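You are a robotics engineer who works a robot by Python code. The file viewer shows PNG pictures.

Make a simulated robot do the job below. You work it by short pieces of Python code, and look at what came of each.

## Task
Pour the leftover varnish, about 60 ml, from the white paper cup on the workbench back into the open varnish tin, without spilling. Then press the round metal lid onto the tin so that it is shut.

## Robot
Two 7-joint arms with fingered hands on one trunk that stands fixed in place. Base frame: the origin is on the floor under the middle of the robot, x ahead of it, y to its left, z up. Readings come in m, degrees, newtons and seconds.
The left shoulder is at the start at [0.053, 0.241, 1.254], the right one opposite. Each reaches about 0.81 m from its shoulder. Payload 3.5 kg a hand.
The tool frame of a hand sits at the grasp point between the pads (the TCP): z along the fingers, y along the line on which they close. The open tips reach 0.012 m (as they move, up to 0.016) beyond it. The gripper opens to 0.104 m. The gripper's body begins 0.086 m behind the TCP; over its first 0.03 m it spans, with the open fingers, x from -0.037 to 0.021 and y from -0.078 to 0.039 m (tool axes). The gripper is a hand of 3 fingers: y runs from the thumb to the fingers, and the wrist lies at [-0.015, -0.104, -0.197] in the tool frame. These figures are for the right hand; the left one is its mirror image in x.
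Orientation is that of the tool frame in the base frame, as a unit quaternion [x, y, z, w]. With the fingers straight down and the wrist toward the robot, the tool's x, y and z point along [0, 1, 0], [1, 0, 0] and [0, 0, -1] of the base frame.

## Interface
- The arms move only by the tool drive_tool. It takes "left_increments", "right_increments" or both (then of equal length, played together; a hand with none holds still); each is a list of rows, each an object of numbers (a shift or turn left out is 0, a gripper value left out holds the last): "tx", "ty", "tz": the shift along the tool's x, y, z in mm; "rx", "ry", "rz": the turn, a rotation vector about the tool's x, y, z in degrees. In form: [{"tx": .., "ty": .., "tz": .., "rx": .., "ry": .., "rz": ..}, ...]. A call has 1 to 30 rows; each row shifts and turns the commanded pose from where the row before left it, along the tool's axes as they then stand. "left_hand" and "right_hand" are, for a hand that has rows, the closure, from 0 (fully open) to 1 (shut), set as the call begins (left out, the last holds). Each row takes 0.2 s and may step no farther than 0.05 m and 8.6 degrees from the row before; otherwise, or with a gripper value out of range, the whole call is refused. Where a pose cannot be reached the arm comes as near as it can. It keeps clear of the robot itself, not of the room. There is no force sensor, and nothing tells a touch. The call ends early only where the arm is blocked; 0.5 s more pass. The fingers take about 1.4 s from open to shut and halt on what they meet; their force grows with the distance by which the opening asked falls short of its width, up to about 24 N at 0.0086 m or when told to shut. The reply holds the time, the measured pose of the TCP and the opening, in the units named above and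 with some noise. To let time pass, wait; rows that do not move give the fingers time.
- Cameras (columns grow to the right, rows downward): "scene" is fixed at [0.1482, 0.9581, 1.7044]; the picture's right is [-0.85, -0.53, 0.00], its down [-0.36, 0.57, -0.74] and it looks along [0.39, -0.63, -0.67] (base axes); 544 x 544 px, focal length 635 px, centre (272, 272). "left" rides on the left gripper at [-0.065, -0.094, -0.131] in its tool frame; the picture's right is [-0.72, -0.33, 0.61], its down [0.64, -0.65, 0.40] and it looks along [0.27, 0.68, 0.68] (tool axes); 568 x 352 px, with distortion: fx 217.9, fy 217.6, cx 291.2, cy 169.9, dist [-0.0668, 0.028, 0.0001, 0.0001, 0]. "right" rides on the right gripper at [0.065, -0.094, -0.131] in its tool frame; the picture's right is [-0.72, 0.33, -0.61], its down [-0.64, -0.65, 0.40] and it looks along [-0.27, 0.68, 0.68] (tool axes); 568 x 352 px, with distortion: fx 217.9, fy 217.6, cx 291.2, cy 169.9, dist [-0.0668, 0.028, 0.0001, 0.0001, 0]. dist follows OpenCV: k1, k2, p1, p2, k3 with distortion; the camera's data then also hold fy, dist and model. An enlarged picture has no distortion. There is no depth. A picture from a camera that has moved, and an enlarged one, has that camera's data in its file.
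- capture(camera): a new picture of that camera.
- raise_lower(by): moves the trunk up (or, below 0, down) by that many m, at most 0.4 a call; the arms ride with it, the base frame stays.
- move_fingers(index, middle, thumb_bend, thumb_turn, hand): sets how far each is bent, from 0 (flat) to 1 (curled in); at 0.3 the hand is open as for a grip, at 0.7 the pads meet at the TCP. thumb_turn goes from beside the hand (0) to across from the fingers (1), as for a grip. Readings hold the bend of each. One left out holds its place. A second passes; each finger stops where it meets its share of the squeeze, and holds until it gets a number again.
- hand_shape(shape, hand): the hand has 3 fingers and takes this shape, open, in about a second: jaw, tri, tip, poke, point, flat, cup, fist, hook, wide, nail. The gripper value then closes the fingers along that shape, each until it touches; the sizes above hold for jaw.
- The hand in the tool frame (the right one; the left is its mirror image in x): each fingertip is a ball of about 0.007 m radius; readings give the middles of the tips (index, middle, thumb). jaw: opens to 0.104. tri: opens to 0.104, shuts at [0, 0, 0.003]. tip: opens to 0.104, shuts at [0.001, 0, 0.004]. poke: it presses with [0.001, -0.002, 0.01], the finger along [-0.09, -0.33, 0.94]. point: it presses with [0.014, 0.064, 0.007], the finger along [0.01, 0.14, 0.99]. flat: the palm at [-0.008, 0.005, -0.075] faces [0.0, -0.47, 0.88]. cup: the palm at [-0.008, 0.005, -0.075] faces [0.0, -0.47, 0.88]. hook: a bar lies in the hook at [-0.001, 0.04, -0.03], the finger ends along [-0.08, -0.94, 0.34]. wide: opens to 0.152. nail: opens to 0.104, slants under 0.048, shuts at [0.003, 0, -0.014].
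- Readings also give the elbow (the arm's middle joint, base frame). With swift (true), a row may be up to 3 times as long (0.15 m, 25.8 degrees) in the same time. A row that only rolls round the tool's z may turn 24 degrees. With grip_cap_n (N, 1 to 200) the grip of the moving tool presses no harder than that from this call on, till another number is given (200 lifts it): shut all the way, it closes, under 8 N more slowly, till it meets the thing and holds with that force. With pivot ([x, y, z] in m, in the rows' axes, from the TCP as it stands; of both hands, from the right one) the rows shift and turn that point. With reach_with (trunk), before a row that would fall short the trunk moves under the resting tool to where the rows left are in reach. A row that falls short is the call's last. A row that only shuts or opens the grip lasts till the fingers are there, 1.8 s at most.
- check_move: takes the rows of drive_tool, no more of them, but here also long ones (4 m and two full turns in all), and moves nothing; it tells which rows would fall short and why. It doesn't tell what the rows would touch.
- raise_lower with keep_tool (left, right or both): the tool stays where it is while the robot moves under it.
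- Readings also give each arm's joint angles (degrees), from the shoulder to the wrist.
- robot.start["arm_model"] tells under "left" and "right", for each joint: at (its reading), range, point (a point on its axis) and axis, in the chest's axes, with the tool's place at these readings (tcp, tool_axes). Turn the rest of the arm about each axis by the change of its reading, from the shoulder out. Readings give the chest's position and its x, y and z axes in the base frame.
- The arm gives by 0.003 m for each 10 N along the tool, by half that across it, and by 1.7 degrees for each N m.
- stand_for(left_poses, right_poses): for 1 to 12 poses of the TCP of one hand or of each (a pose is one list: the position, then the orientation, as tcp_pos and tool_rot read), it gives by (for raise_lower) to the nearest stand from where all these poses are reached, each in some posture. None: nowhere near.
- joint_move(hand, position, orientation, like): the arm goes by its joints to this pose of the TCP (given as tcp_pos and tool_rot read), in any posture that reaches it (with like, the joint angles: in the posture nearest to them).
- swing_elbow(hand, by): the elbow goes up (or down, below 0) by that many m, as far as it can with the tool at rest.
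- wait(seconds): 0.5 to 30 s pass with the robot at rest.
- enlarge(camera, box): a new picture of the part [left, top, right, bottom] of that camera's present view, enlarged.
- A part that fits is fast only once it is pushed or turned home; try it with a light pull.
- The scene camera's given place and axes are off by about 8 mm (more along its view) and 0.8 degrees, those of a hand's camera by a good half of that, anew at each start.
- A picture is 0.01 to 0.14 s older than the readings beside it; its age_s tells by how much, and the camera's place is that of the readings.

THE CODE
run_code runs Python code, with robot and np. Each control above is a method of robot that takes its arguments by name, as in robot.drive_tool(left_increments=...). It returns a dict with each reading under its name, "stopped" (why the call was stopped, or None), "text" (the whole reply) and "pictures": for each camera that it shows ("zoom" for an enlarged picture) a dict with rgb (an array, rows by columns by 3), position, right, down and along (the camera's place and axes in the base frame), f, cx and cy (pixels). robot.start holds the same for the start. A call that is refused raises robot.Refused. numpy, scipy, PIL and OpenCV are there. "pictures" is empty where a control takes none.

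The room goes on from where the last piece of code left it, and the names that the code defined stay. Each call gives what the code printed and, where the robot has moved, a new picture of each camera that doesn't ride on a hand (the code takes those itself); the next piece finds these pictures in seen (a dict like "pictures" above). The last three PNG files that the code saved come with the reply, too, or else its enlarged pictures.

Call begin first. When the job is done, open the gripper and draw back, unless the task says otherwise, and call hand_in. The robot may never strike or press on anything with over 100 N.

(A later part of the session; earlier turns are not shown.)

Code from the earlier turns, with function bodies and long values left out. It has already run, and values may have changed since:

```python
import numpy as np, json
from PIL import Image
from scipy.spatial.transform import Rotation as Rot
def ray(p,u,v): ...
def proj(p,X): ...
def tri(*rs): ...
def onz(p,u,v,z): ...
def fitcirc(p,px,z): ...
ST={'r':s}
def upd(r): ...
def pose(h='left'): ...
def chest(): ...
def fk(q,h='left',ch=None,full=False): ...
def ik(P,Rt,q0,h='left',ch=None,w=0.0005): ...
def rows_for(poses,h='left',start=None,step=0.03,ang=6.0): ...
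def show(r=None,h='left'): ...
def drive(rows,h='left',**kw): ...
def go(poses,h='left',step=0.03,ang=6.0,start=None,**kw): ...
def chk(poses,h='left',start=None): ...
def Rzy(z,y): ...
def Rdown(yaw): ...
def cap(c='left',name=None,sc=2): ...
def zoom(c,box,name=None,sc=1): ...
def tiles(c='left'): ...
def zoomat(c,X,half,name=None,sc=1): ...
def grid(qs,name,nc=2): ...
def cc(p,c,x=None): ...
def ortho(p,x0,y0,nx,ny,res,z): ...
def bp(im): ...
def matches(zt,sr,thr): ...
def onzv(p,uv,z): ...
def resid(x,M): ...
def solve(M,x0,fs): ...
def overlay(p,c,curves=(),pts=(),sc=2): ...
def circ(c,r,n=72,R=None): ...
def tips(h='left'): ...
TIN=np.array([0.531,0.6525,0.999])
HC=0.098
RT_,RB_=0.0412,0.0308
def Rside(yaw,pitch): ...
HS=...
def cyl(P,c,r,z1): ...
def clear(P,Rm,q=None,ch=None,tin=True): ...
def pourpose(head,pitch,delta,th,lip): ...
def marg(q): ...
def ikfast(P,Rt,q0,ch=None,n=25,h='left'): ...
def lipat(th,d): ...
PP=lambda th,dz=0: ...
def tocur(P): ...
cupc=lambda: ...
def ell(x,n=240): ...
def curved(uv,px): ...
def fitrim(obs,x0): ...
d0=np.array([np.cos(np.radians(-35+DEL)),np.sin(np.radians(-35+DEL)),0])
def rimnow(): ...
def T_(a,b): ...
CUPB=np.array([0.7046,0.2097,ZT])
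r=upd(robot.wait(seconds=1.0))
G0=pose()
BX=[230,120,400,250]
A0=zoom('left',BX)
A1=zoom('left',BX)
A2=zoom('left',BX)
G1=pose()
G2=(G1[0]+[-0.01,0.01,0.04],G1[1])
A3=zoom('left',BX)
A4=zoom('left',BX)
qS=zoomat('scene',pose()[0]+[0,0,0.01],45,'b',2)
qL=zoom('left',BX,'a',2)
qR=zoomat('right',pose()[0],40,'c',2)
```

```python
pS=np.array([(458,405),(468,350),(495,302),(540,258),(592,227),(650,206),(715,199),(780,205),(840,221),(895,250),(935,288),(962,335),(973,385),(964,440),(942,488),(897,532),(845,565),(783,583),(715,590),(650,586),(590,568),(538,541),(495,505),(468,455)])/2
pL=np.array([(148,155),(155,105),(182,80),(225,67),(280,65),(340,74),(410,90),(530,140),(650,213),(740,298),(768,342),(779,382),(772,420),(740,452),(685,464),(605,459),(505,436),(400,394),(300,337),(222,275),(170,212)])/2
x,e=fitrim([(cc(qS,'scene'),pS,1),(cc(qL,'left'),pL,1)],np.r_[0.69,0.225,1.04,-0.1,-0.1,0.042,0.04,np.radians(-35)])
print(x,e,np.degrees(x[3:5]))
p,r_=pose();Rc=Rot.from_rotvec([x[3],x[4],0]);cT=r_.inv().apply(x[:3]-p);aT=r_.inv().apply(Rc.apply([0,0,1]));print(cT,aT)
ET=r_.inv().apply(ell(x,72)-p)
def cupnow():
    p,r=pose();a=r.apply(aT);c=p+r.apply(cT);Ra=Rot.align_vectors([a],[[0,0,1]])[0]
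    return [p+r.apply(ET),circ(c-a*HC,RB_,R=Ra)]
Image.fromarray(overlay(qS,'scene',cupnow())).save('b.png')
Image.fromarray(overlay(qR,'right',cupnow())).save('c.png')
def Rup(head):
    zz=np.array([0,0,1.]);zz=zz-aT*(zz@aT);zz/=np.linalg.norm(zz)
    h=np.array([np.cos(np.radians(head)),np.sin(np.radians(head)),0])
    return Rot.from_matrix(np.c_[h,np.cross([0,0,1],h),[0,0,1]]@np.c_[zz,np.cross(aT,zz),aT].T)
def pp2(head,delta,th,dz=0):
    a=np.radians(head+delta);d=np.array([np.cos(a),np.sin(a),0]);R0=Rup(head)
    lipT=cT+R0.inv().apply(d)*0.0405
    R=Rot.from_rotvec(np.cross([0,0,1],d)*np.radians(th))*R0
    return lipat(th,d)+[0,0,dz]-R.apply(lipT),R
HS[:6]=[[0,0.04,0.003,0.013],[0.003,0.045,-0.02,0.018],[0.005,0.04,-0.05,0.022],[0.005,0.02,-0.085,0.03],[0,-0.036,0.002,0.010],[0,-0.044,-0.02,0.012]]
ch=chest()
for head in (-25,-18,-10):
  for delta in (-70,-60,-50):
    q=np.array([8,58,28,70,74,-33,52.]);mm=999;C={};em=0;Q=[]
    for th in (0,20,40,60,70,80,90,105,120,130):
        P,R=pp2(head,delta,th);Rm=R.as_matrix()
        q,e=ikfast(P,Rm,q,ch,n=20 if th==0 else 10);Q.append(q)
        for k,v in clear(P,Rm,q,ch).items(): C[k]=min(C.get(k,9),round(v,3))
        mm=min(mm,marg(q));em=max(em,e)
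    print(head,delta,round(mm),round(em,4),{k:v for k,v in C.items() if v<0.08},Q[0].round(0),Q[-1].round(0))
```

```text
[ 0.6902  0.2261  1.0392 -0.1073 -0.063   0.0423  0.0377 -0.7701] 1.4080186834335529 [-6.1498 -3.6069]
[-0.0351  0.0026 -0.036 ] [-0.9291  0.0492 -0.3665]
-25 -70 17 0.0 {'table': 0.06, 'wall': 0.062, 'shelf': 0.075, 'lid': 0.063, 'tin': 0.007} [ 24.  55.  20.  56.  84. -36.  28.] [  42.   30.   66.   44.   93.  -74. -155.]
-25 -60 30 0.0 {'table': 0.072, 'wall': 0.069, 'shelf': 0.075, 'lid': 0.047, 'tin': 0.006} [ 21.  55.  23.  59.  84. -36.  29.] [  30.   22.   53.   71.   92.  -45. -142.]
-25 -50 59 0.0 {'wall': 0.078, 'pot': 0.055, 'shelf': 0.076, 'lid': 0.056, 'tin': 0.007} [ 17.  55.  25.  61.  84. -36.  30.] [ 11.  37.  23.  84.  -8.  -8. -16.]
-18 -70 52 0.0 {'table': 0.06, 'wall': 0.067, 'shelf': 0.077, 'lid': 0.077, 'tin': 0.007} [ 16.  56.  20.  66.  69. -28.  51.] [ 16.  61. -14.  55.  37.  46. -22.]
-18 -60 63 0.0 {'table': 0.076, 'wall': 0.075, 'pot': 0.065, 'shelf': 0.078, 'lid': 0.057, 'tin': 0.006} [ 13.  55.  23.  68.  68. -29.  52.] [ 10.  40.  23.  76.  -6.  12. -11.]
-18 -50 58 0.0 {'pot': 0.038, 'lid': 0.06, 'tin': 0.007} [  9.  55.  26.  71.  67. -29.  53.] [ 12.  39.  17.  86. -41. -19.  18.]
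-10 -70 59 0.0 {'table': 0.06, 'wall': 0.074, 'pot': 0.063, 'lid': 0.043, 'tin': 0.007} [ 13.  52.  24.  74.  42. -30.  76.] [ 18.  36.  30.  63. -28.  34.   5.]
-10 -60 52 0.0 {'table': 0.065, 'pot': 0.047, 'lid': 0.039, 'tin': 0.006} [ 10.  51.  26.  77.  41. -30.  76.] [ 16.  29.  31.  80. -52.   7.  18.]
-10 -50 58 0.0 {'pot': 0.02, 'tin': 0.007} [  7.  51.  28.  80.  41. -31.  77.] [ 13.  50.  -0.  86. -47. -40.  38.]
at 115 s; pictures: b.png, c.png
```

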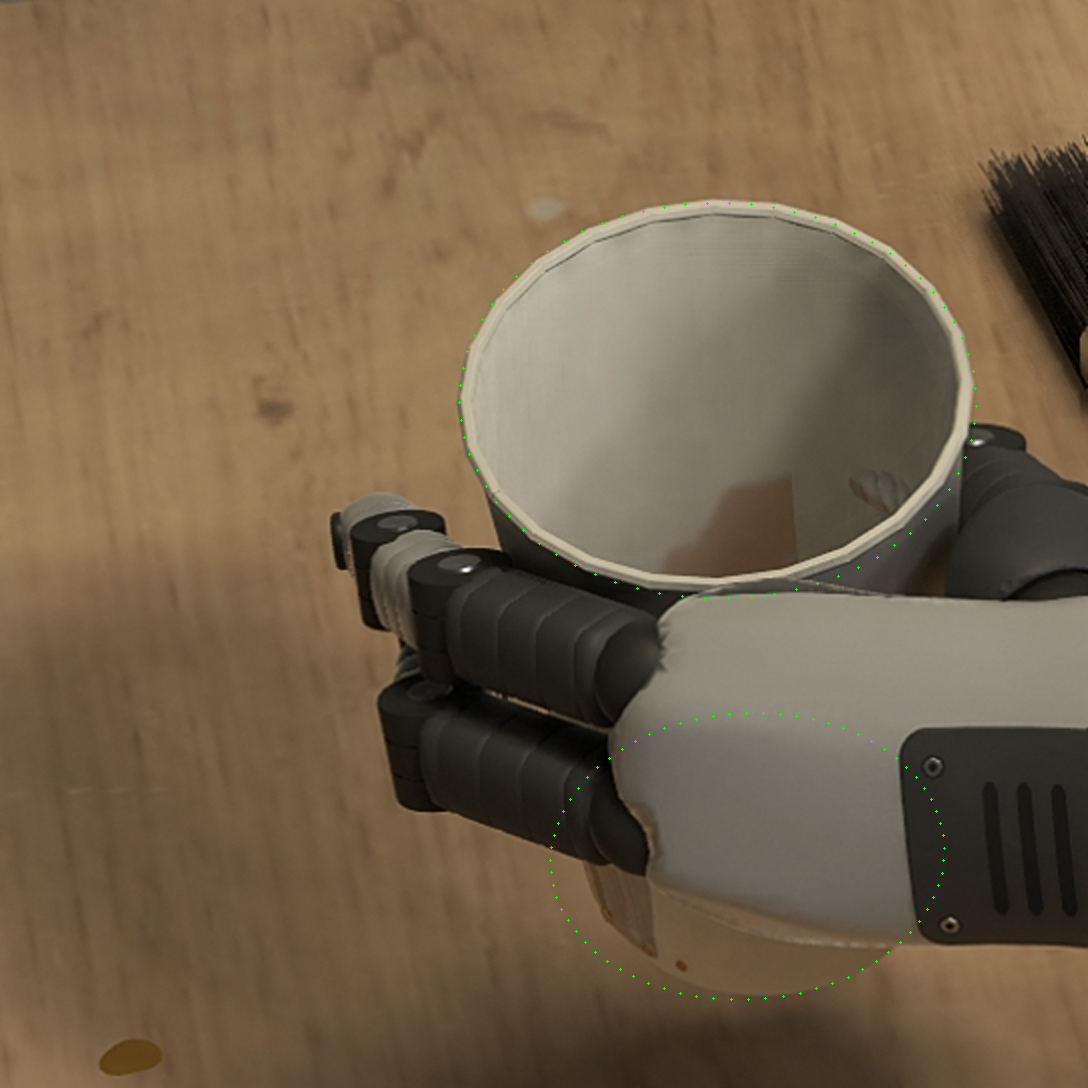

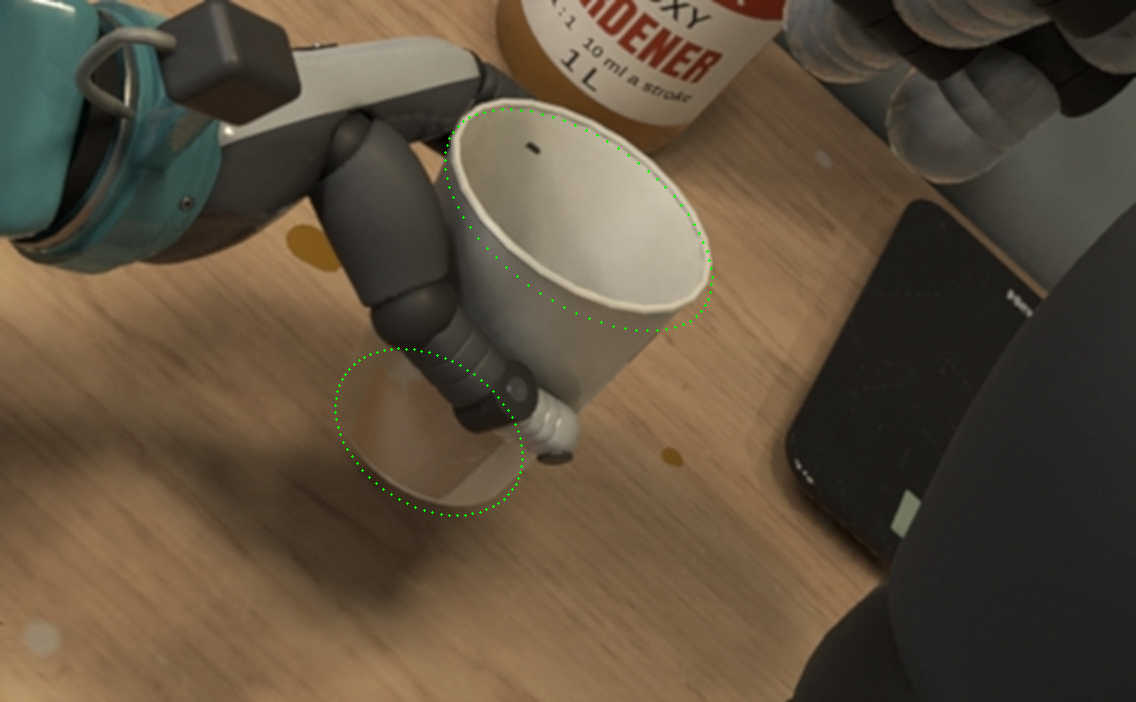

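```python
def lipat(th,d):
    h=np.interp(th,[0,40,60,70,80,90,100,130],[0.130,0.090,0.056,0.044,0.037,0.032,0.028,0.025])
    o=np.interp(th,[0,60,90,130],[0.012,0.012,0.008,0.002])
    return TIN+[0,0,h]-d*o
HEAD,DEL=-18,-58
PP=lambda th,dz=0:pp2(HEAD,DEL,th,dz)
def smooth(target,n,h='left',start=None):
    p0,r0=start if start is not None else pose(h);rv=(r0.inv()*target[1]).as_rotvec()
    ts=(1-np.cos(np.pi*np.arange(1,n+1)/n))/2
    return [(p0+(np.array(target[0])-p0)*t,r0*Rot.from_rotvec(rv*t)) for t in ts]
def gos(target,n,h='left',**kw): return go(smooth(target,n,h),h,step=0.05,ang=8.5,**kw)
for th in (0,20,40,60,70,80,90,105,120,130):
    P,R=PP(th);c=clear(P,R.as_matrix());print(th,P,round(c['tin'],3))
W1=(np.array([0.60,0.29,1.18]),Rup(-33));W2=(PP(0)[0]+[-0.01,-0.03,0.09],PP(0)[1])
chk([W1,W2]+[PP(t) for t in (0,20,40,60,70,80,90,105,120,130)])
gos(W1,16);gos(W2,24)
print(ST['r']['left_fingertips'])
qL=zoom('left',BX);Image.fromarray(overlay(qL,'left',cupnow())).save('a.png')
```

```text
0 [0.5376 0.6963 1.083 ] 0.072
20 [0.5342 0.7099 1.0757] 0.054
40 [0.5321 0.7184 1.0724] 0.041
60 [0.5315 0.7209 1.0571] 0.02
70 [0.5321 0.7185 1.0545] 0.015
80 [0.5331 0.7145 1.0565] 0.017
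90 [0.5345 0.709  1.0599] 0.02
105 [0.5372 0.698  1.0664] 0.028
120 [0.5406 0.6846 1.073 ] 0.036
130 [0.543  0.6747 1.0757] 0.037
every row is in reach
left fingertips at the last pose, as now bent (base frame): [[0.579, 0.657, 1.096], [0.56, 0.672, 1.098], [0.523, 0.692, 1.053]]
err mm [0.5 0.8 1. ] deg 0.46
t 118.3 stop None pos [0.6005, 0.2908, 1.181] rot [0.255, 0.784, -0.148, 0.546] gap 0.0574 q [34.3, 35.9, -10.3, 120.4, 12.5, -69.8, 105.2] elb [0.198, 0.4132, 1.0497] chest [0.0331, 0.0001, 1.2569]
err mm [-1.5268 -0.0475  0.0669] deg 0.29
t 123.5 stop None pos [0.5261, 0.6663, 1.1731] rot [0.149, 0.812, -0.072, 0.559] gap 0.0573 q [4.0, 62.6, 30.9, 85.3, 55.6, -38.6, 76.0] elb [0.0703, 0.5163, 1.1278] chest [0.033, 0.0001, 1.2571]
[[-0.0061, 0.0448, 0.0057], [0.0112, 0.0269, 0.0054], [-0.0002, -0.0337, 0.0031]]
at 124 s; pictures: scene, a.png
```

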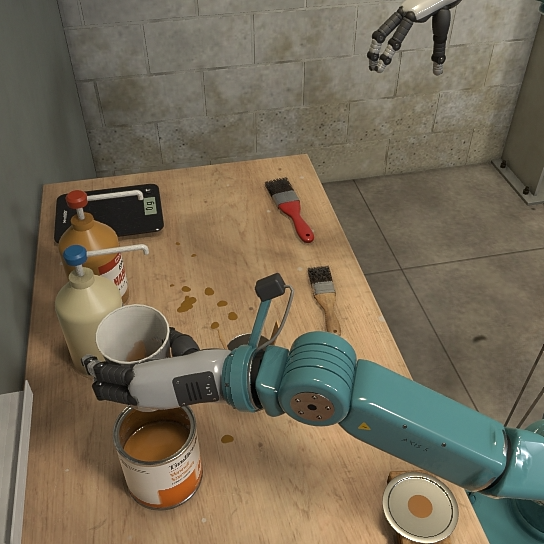

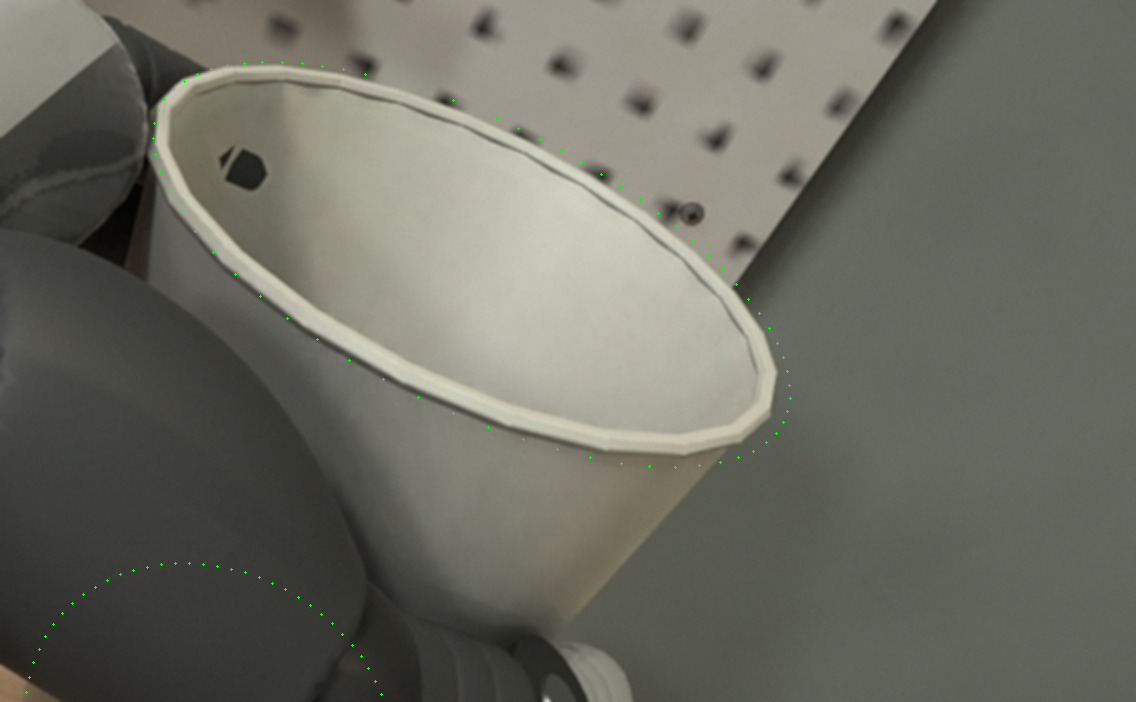

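```python
gos(PP(0),10)
def tilt(a,b,n,dz=0):
    ts=a+(b-a)*(1-np.cos(np.pi*np.arange(1,n+1)/n))/2
    return go([PP(t,dz) for t in ts],step=0.05,ang=8.5)
tilt(0,52,22)
def look():
    print(ST['r']['left_fingertips'],ST['r']['left_bend'])
    E=rimnow();lip=E[E[:,2].argmin()];print('lip-tin',lip-TIN,'tilt',np.degrees(np.arccos(pose()[1].apply(aT)[2])))
    tc=[circ(TIN,0.043)]
    qL=zoom('left',[250,120,568,352]);Image.fromarray(overlay(qL,'left',[E]+tc,[(np.r_[lip[:2],TIN[2]],0.002)])).save('a.png')
    qS=zoomat('scene',TIN+[0,0,0.02],80);Image.fromarray(overlay(qS,'scene',[E]+tc,[(np.r_[lip[:2],TIN[2]],0.002)])).save('b.png')
    qR=zoomat('right',TIN+[0,0,0.03],32,'c',2)
look()
```

```text
err mm [-0.2268 -0.0475 -0.7331] deg 0.29
t 126.3 stop None pos [0.5374, 0.6963, 1.0823] rot [0.149, 0.812, -0.072, 0.559] gap 0.0571 q [9.5, 59.0, 19.8, 69.1, 69.6, -25.0, 56.4] elb [0.0911, 0.5045, 1.1116] chest [0.033, 0.0001, 1.2571]
err mm [ 0.8452 -0.5008  1.8935] deg 0.33
t 130.9 stop None pos [0.5324, 0.7202, 1.065] rot [0.367, 0.821, 0.262, 0.35] gap 0.056 q [8.8, 55.2, 19.1, 71.1, 33.7, -12.1, 38.3] elb [0.0911, 0.4911, 1.0926] chest [0.0331, 0.0001, 1.2571]
[[-0.0061, 0.0448, 0.0057], [0.0112, 0.0269, 0.0054], [-0.0002, -0.0337, 0.0031]] [0.41, 0.55, 0.5, 1.0]
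lip-tin [0.0019 0.0126 0.0721] tilt 52.013046216544595
at 131 s; pictures: scene, a.png, b.png, c.png
```

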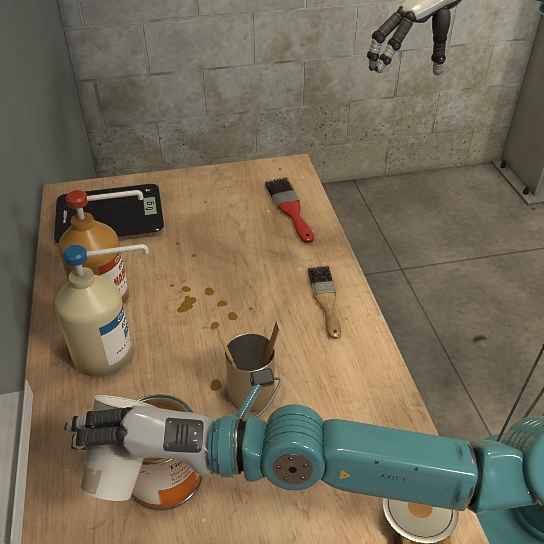

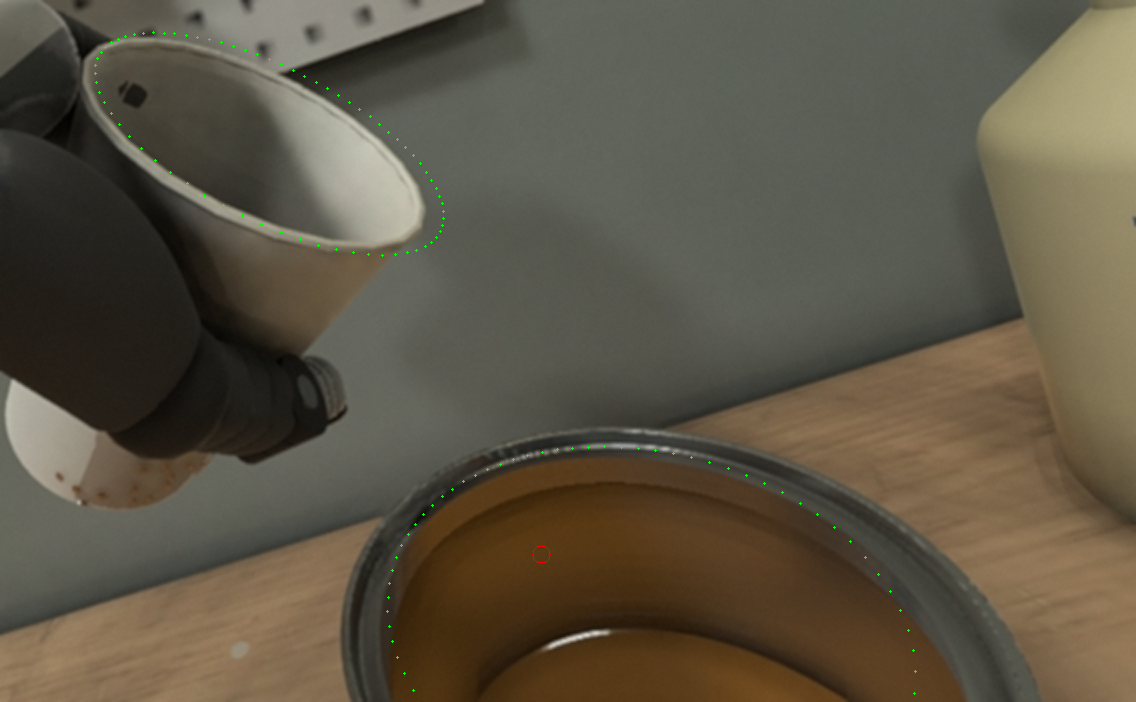

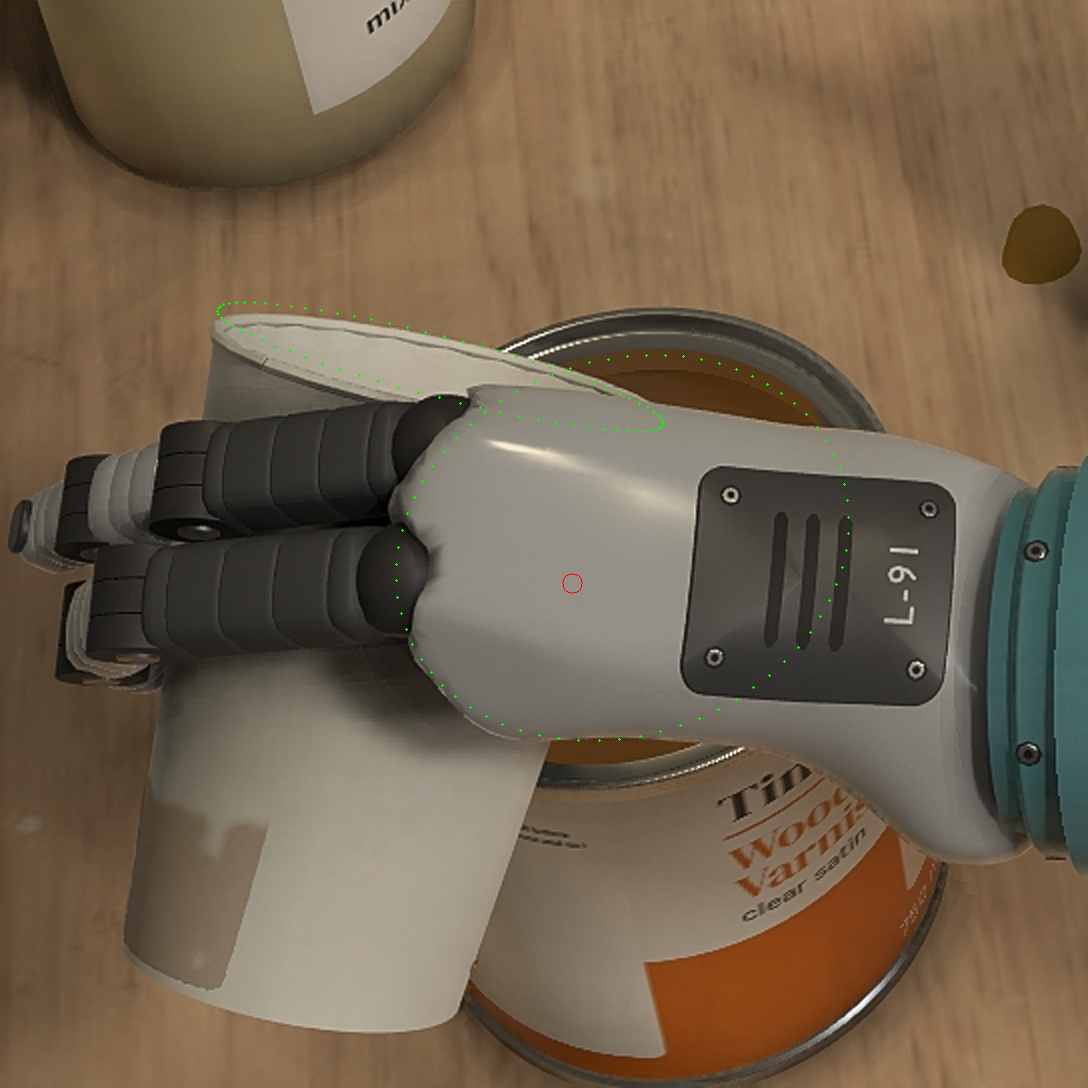

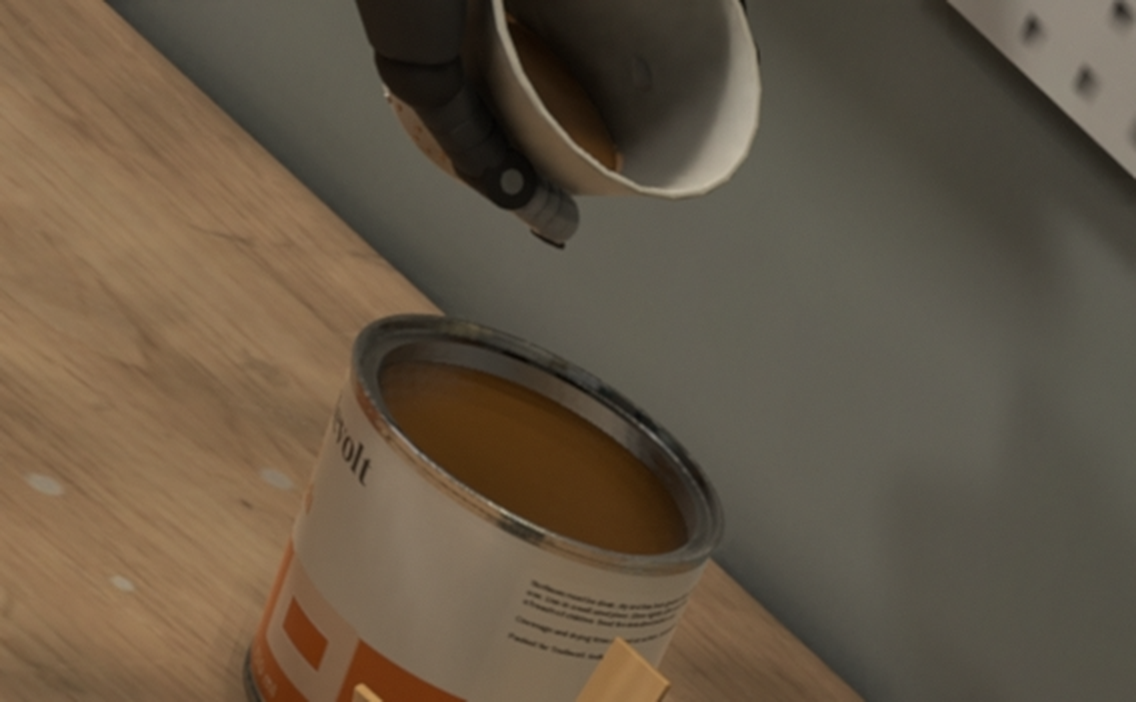

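```python
dP=np.array([np.cos(np.radians(HEAD+DEL)),np.sin(np.radians(HEAD+DEL)),0])
def PP(th,dz=0):
    P,R=pp2(HEAD,DEL,th,dz);return P+dP*np.interp(th,[0,90,130],[0.006,0.005,0.002]),R
tilt(52,78,16)
look()
```

```text
err mm [-0.2178  1.9788 -0.8524] deg 0.43
t 134.8 stop None pos [0.5339, 0.7124, 1.0553] rot [0.448, 0.759, 0.418, 0.22] gap 0.056 q [9.9, 46.6, 22.6, 74.0, 13.1, -6.1, 24.4] elb [0.0963, 0.4683, 1.0586] chest [0.033, 0.0001, 1.2571]
[[-0.0061, 0.0448, 0.0057], [0.0113, 0.0257, 0.0052], [-0.0002, -0.0337, 0.0031]] [0.41, 0.55, 0.5, 1.0]
lip-tin [0.0027 0.0076 0.038 ] tilt 78.1049724277879
at 136 s; pictures: scene, a.png, b.png, c.png
```

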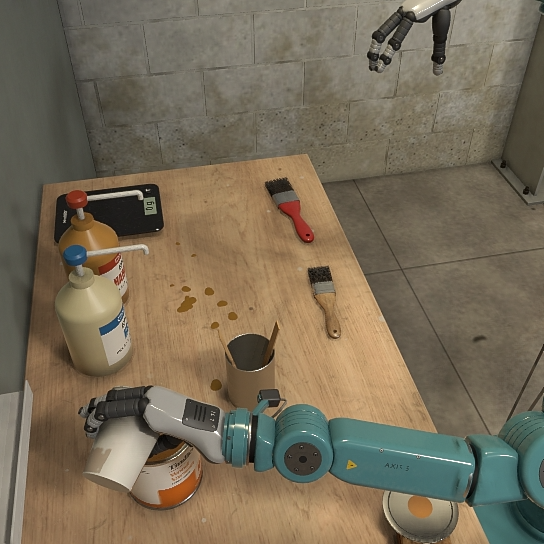

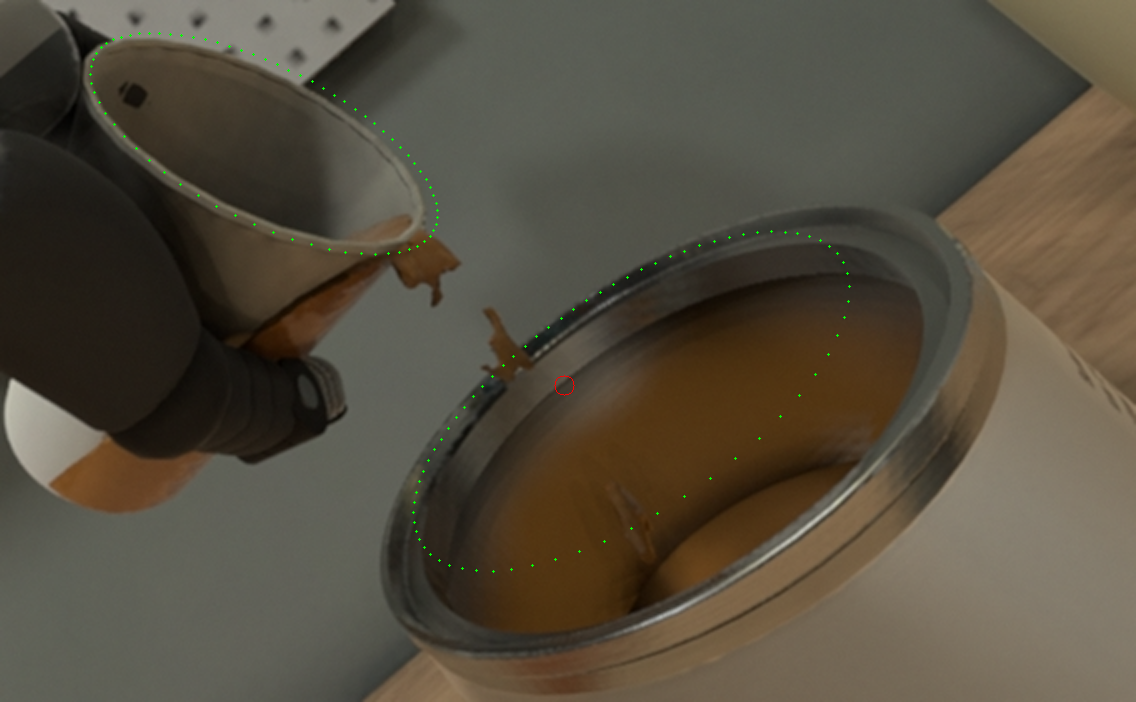

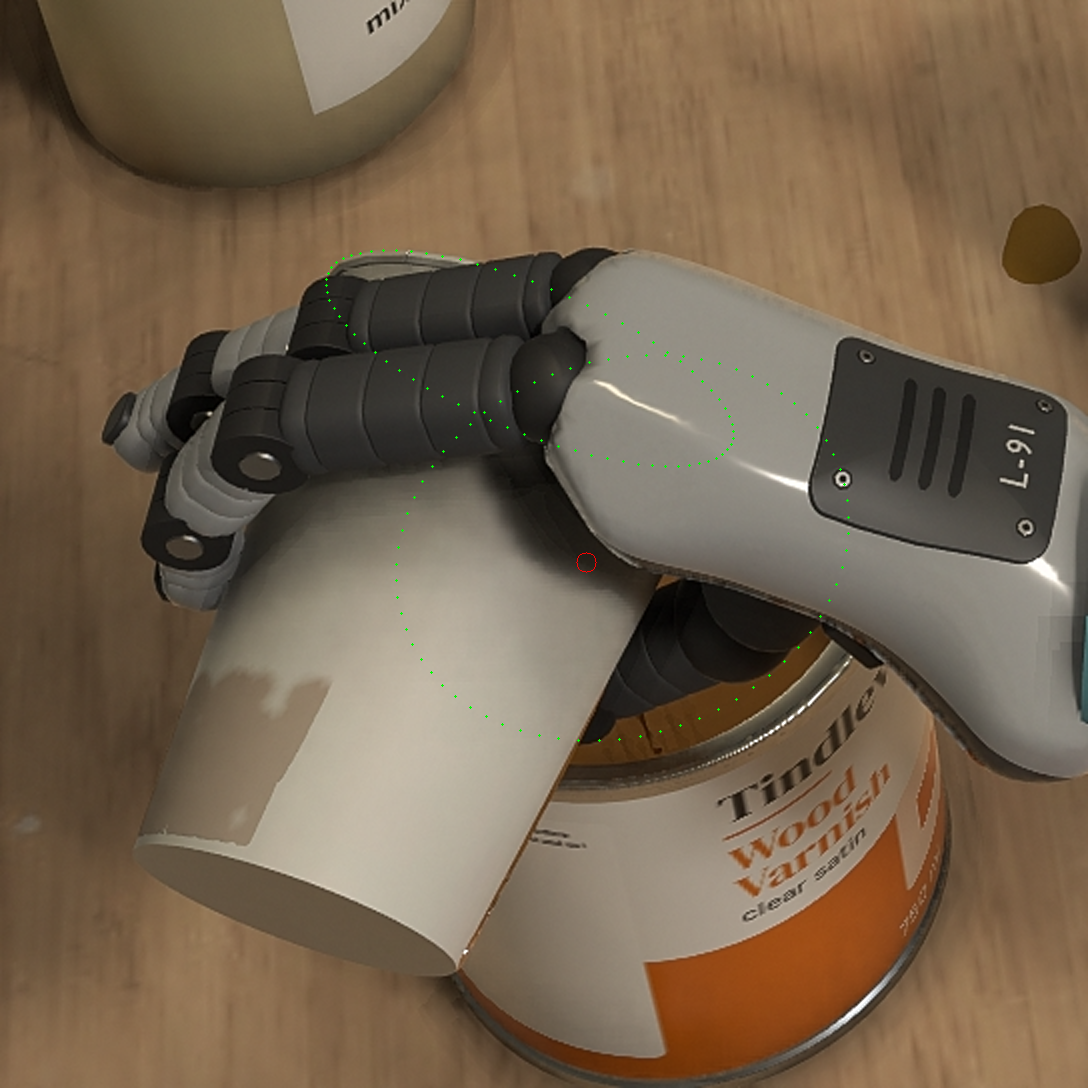

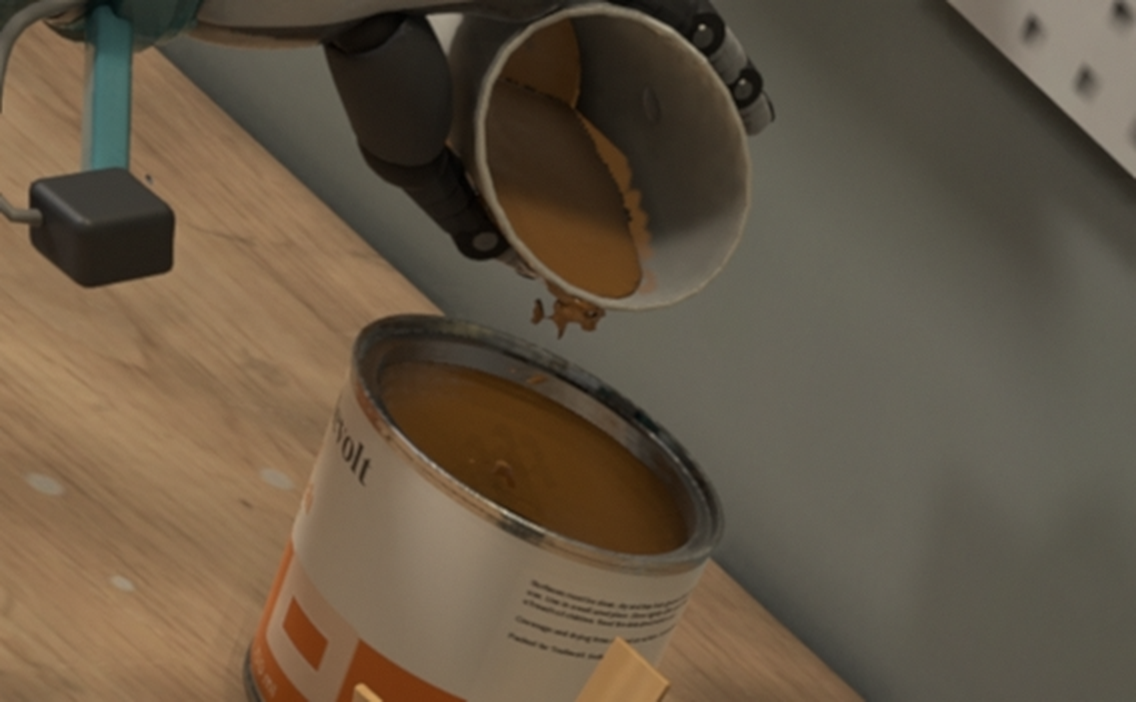

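```python
tilt(78,100,18)
upd(robot.wait(seconds=1.5))
look()
```

```text
err mm [-1.3516 -2.2524  0.3158] deg 0.42
t 143.6 stop None pos [0.5359, 0.6956, 1.0638] rot [0.499, 0.682, 0.526, 0.095] gap 0.056 q [10.4, 42.1, 23.8, 77.2, -0.7, -2.4, 12.6] elb [0.099, 0.4506, 1.0416] chest [0.0329, 0.0, 1.2571]
[[-0.0061, 0.0448, 0.0057], [0.0113, 0.0257, 0.0052], [-0.0002, -0.0335, 0.0035]] [0.41, 0.55, 0.5, 1.0]
lip-tin [0.0022 0.0008 0.0292] tilt 99.83804742957126
at 147 s; pictures: scene, a.png, b.png, c.png
```

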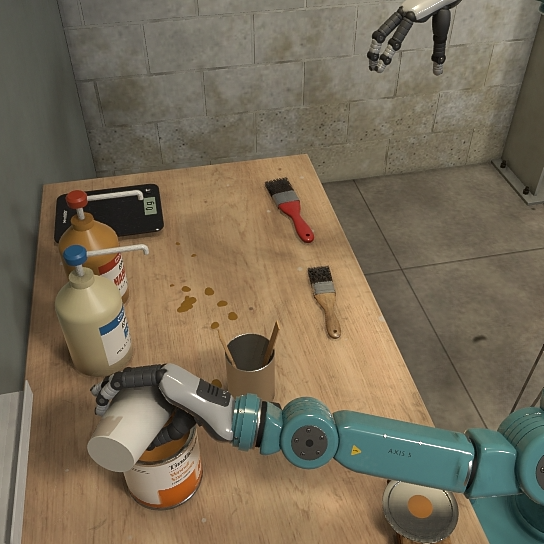

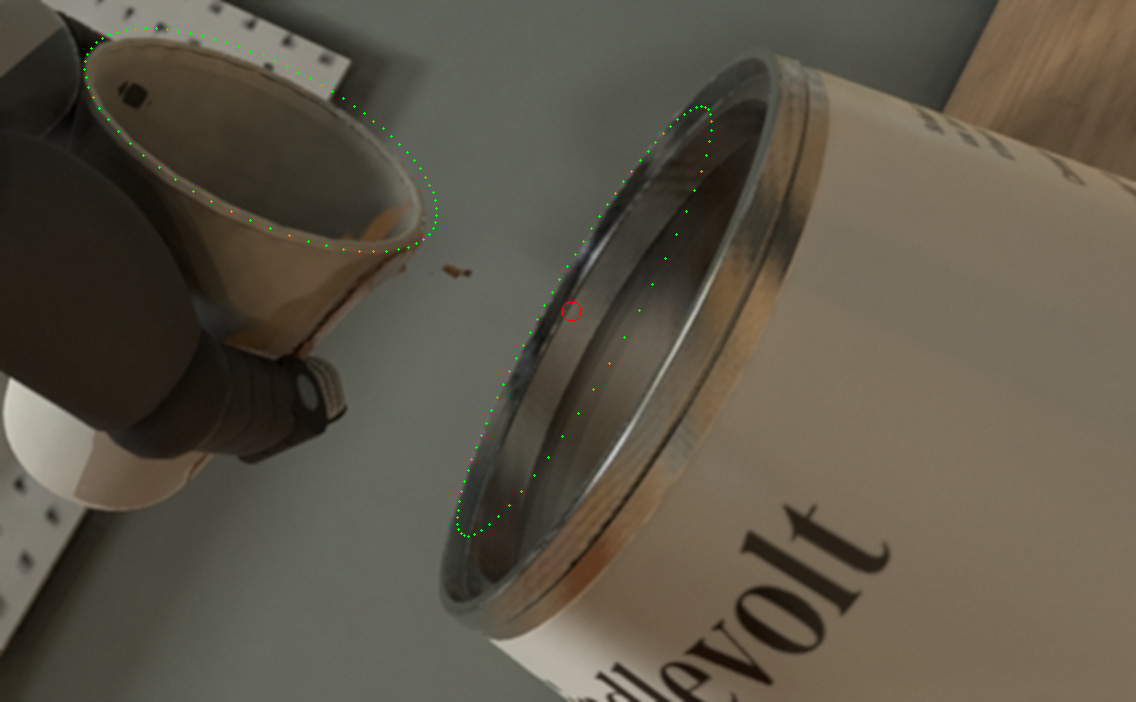

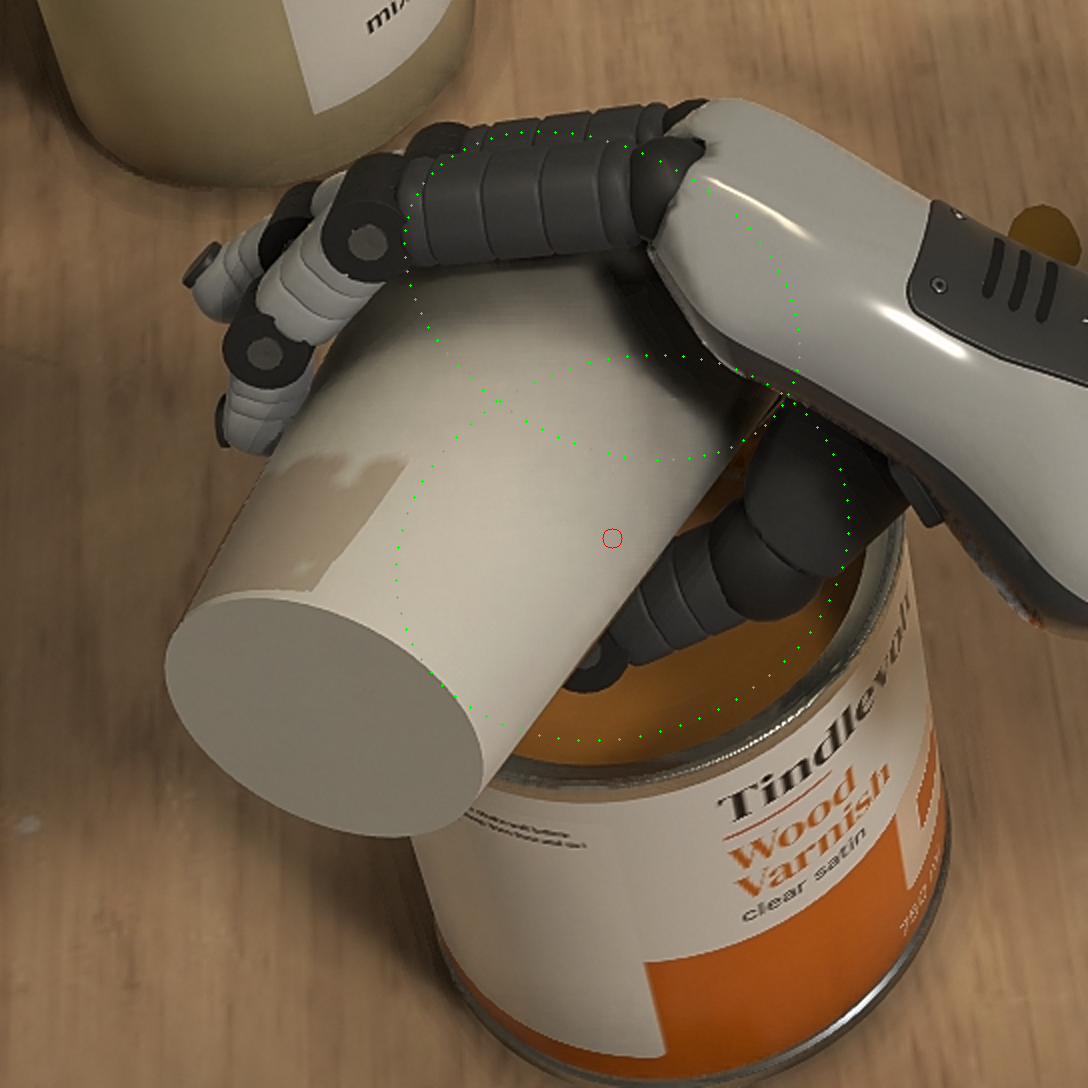

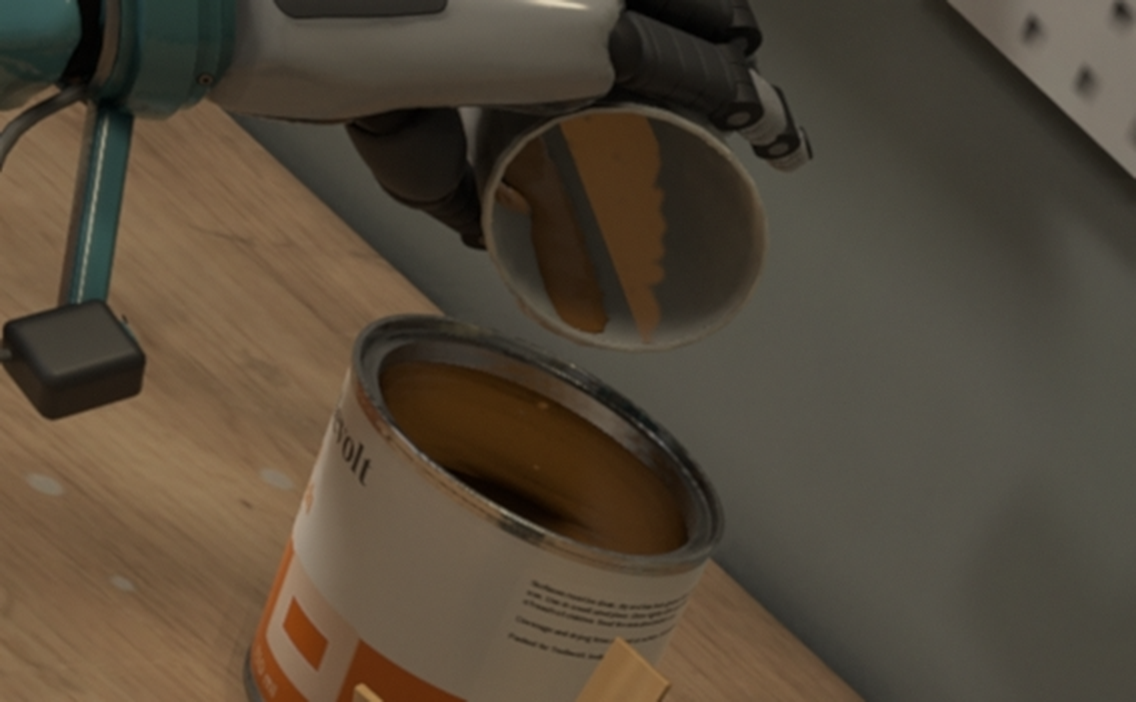

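```python
tilt(100,125,16,0.002)
p,r_=pose();print(clear(p,r_.as_matrix(),ST['r']['left_joint angles']))
upd(robot.wait(seconds=20))
look()
```

```text
err mm [ 1.1525  2.2863 -1.8733] deg 0.18
t 153.9 stop None pos [0.5435, 0.6797, 1.0747] rot [0.534, 0.558, 0.634, -0.048] gap 0.056 q [11.7, 38.3, 24.1, 77.5, -14.4, 5.4, -1.9] elb [0.1054, 0.4374, 1.0259] chest [0.033, 0.0, 1.2571]
{'table': 0.08308045353212792, 'wall': 0.11973378809328729, 'pot': 0.06527159497554338, 'resin': 0.16173269786816527, 'spout': 0.18303858156701894, 'hard': 0.28018454531579673, 'shelf': 0.1450988378890054, 'lid': 0.056075745426290416, 'tin': 0.03636341857065895}
[[-0.0061, 0.0448, 0.0057], [0.0113, 0.0257, 0.0052], [-0.0002, -0.0335, 0.0035]] [0.41, 0.55, 0.5, 1.0]
lip-tin [0.0056 0.0031 0.0262] tilt 124.86889177071255
at 174 s; pictures: scene, a.png, b.png, c.png
```

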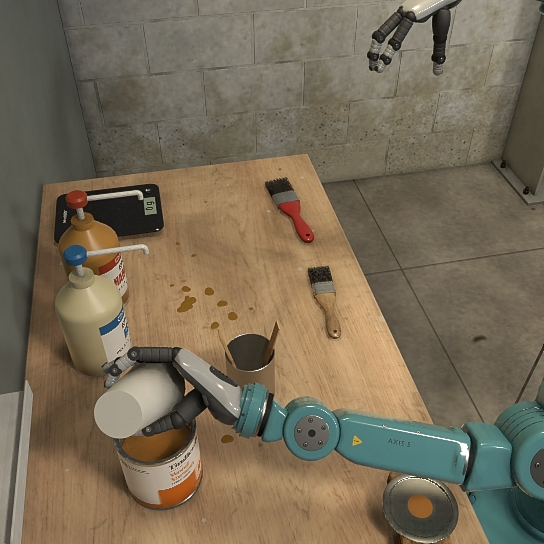

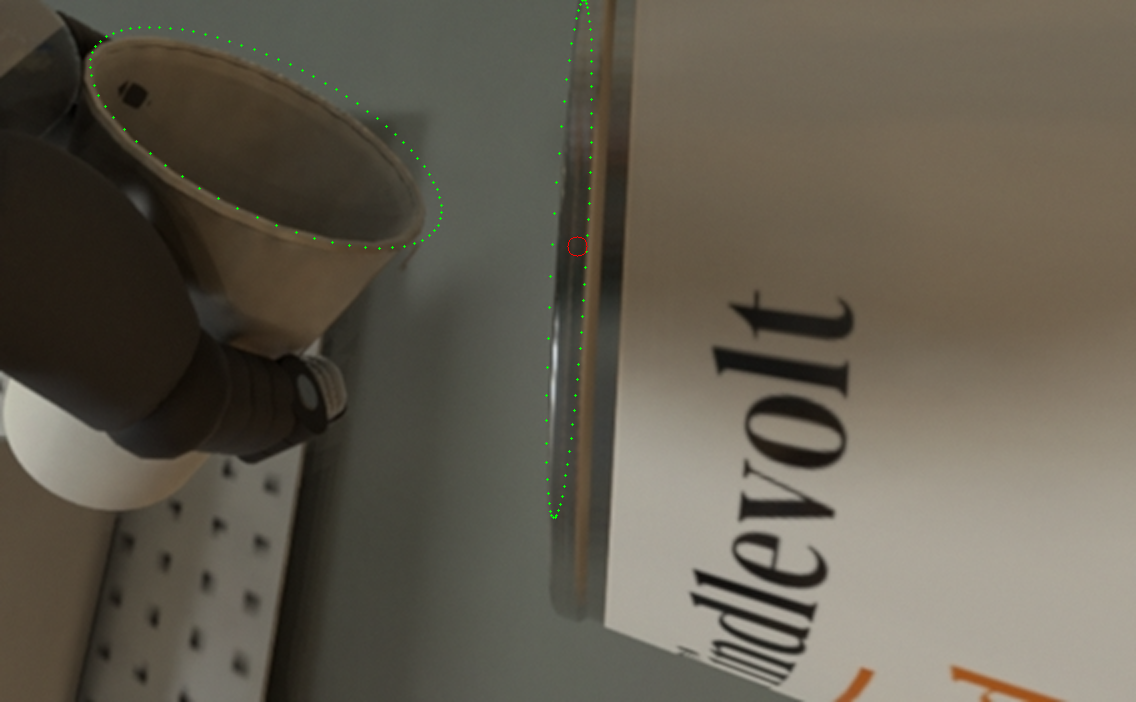

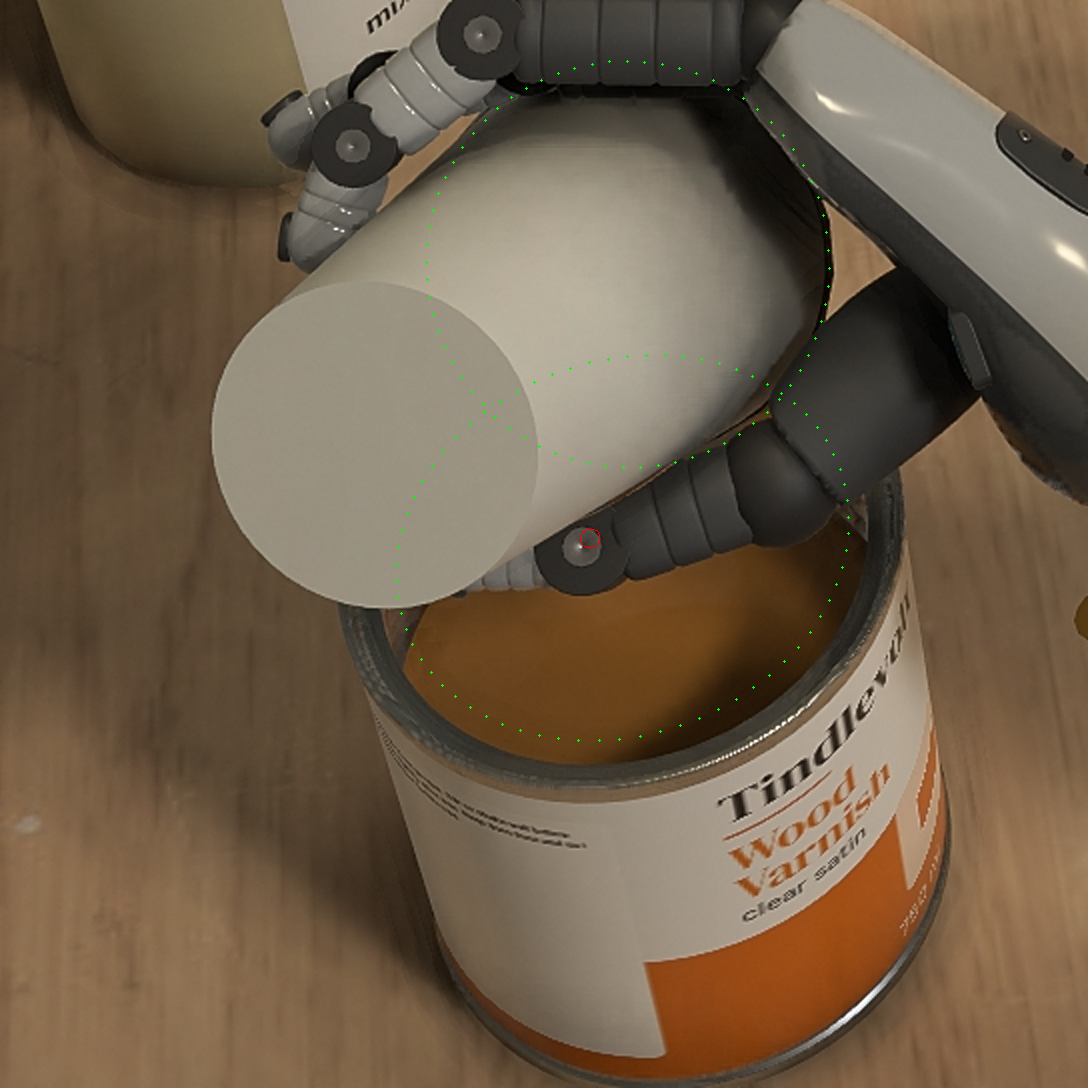

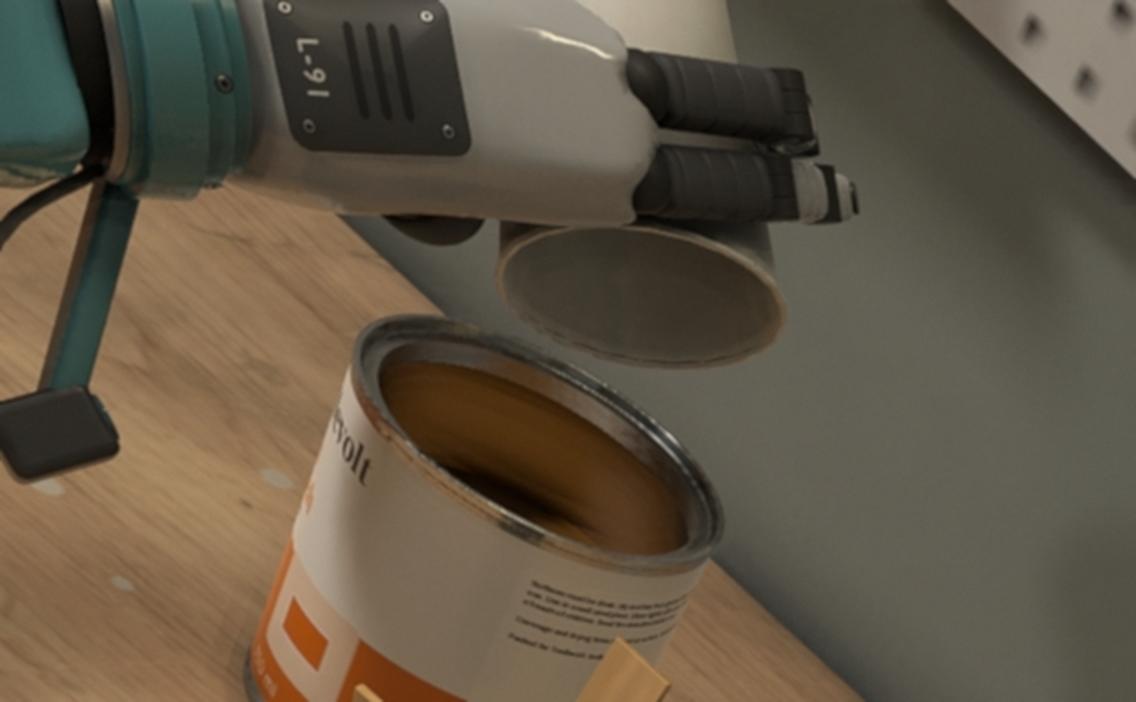

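```python
upd(robot.wait(seconds=10))
TSIDE=zoom('left',[340,60,568,352]);TSIDE_full=cap('left')
tilt(125,75,20,0.004)
upd(robot.wait(seconds=2))
q1=zoomat('right',TIN+[0,0,0.05],32,'a',2)
tilt(75,0,22,0.004)
upd(robot.wait(seconds=1))
gos(W2,10)
q2=zoomat('scene',pose()[0]+[0,0,0.0],60,'b',2)
q3=zoom('left',BX);Image.fromarray(overlay(q3,'left',cupnow())).save('c.png')
```

```text
err mm [-0.5086 -0.8614  2.4414] deg 0.42
t 188.4 stop None pos [0.5333, 0.7108, 1.062] rot [0.44, 0.768, 0.402, 0.233] gap 0.056 q [9.9, 47.5, 22.6, 74.9, 15.4, -8.2, 25.4] elb [0.0956, 0.4703, 1.0633] chest [0.033, 0.0001, 1.2571]
err mm [ 2.3217 -0.5257  0.6669] deg 0.26
t 195.1 stop None pos [0.5414, 0.69, 1.0877] rot [0.15, 0.814, -0.072, 0.557] gap 0.0559 q [11.7, 55.6, 23.5, 70.9, 64.1, -29.6, 56.4] elb [0.0934, 0.4931, 1.098] chest [0.033, 0.0, 1.2569]
err mm [-1.4268  0.4525 -0.6331] deg 0.26
t 198.3 stop None pos [0.5262, 0.6668, 1.1724] rot [0.15, 0.814, -0.072, 0.557] gap 0.0558 q [8.6, 59.0, 31.9, 85.2, 54.1, -42.7, 71.7] elb [0.0838, 0.5058, 1.1139] chest [0.033, 0.0, 1.2569]
at 199 s; pictures: scene, a.png, b.png, c.png
```

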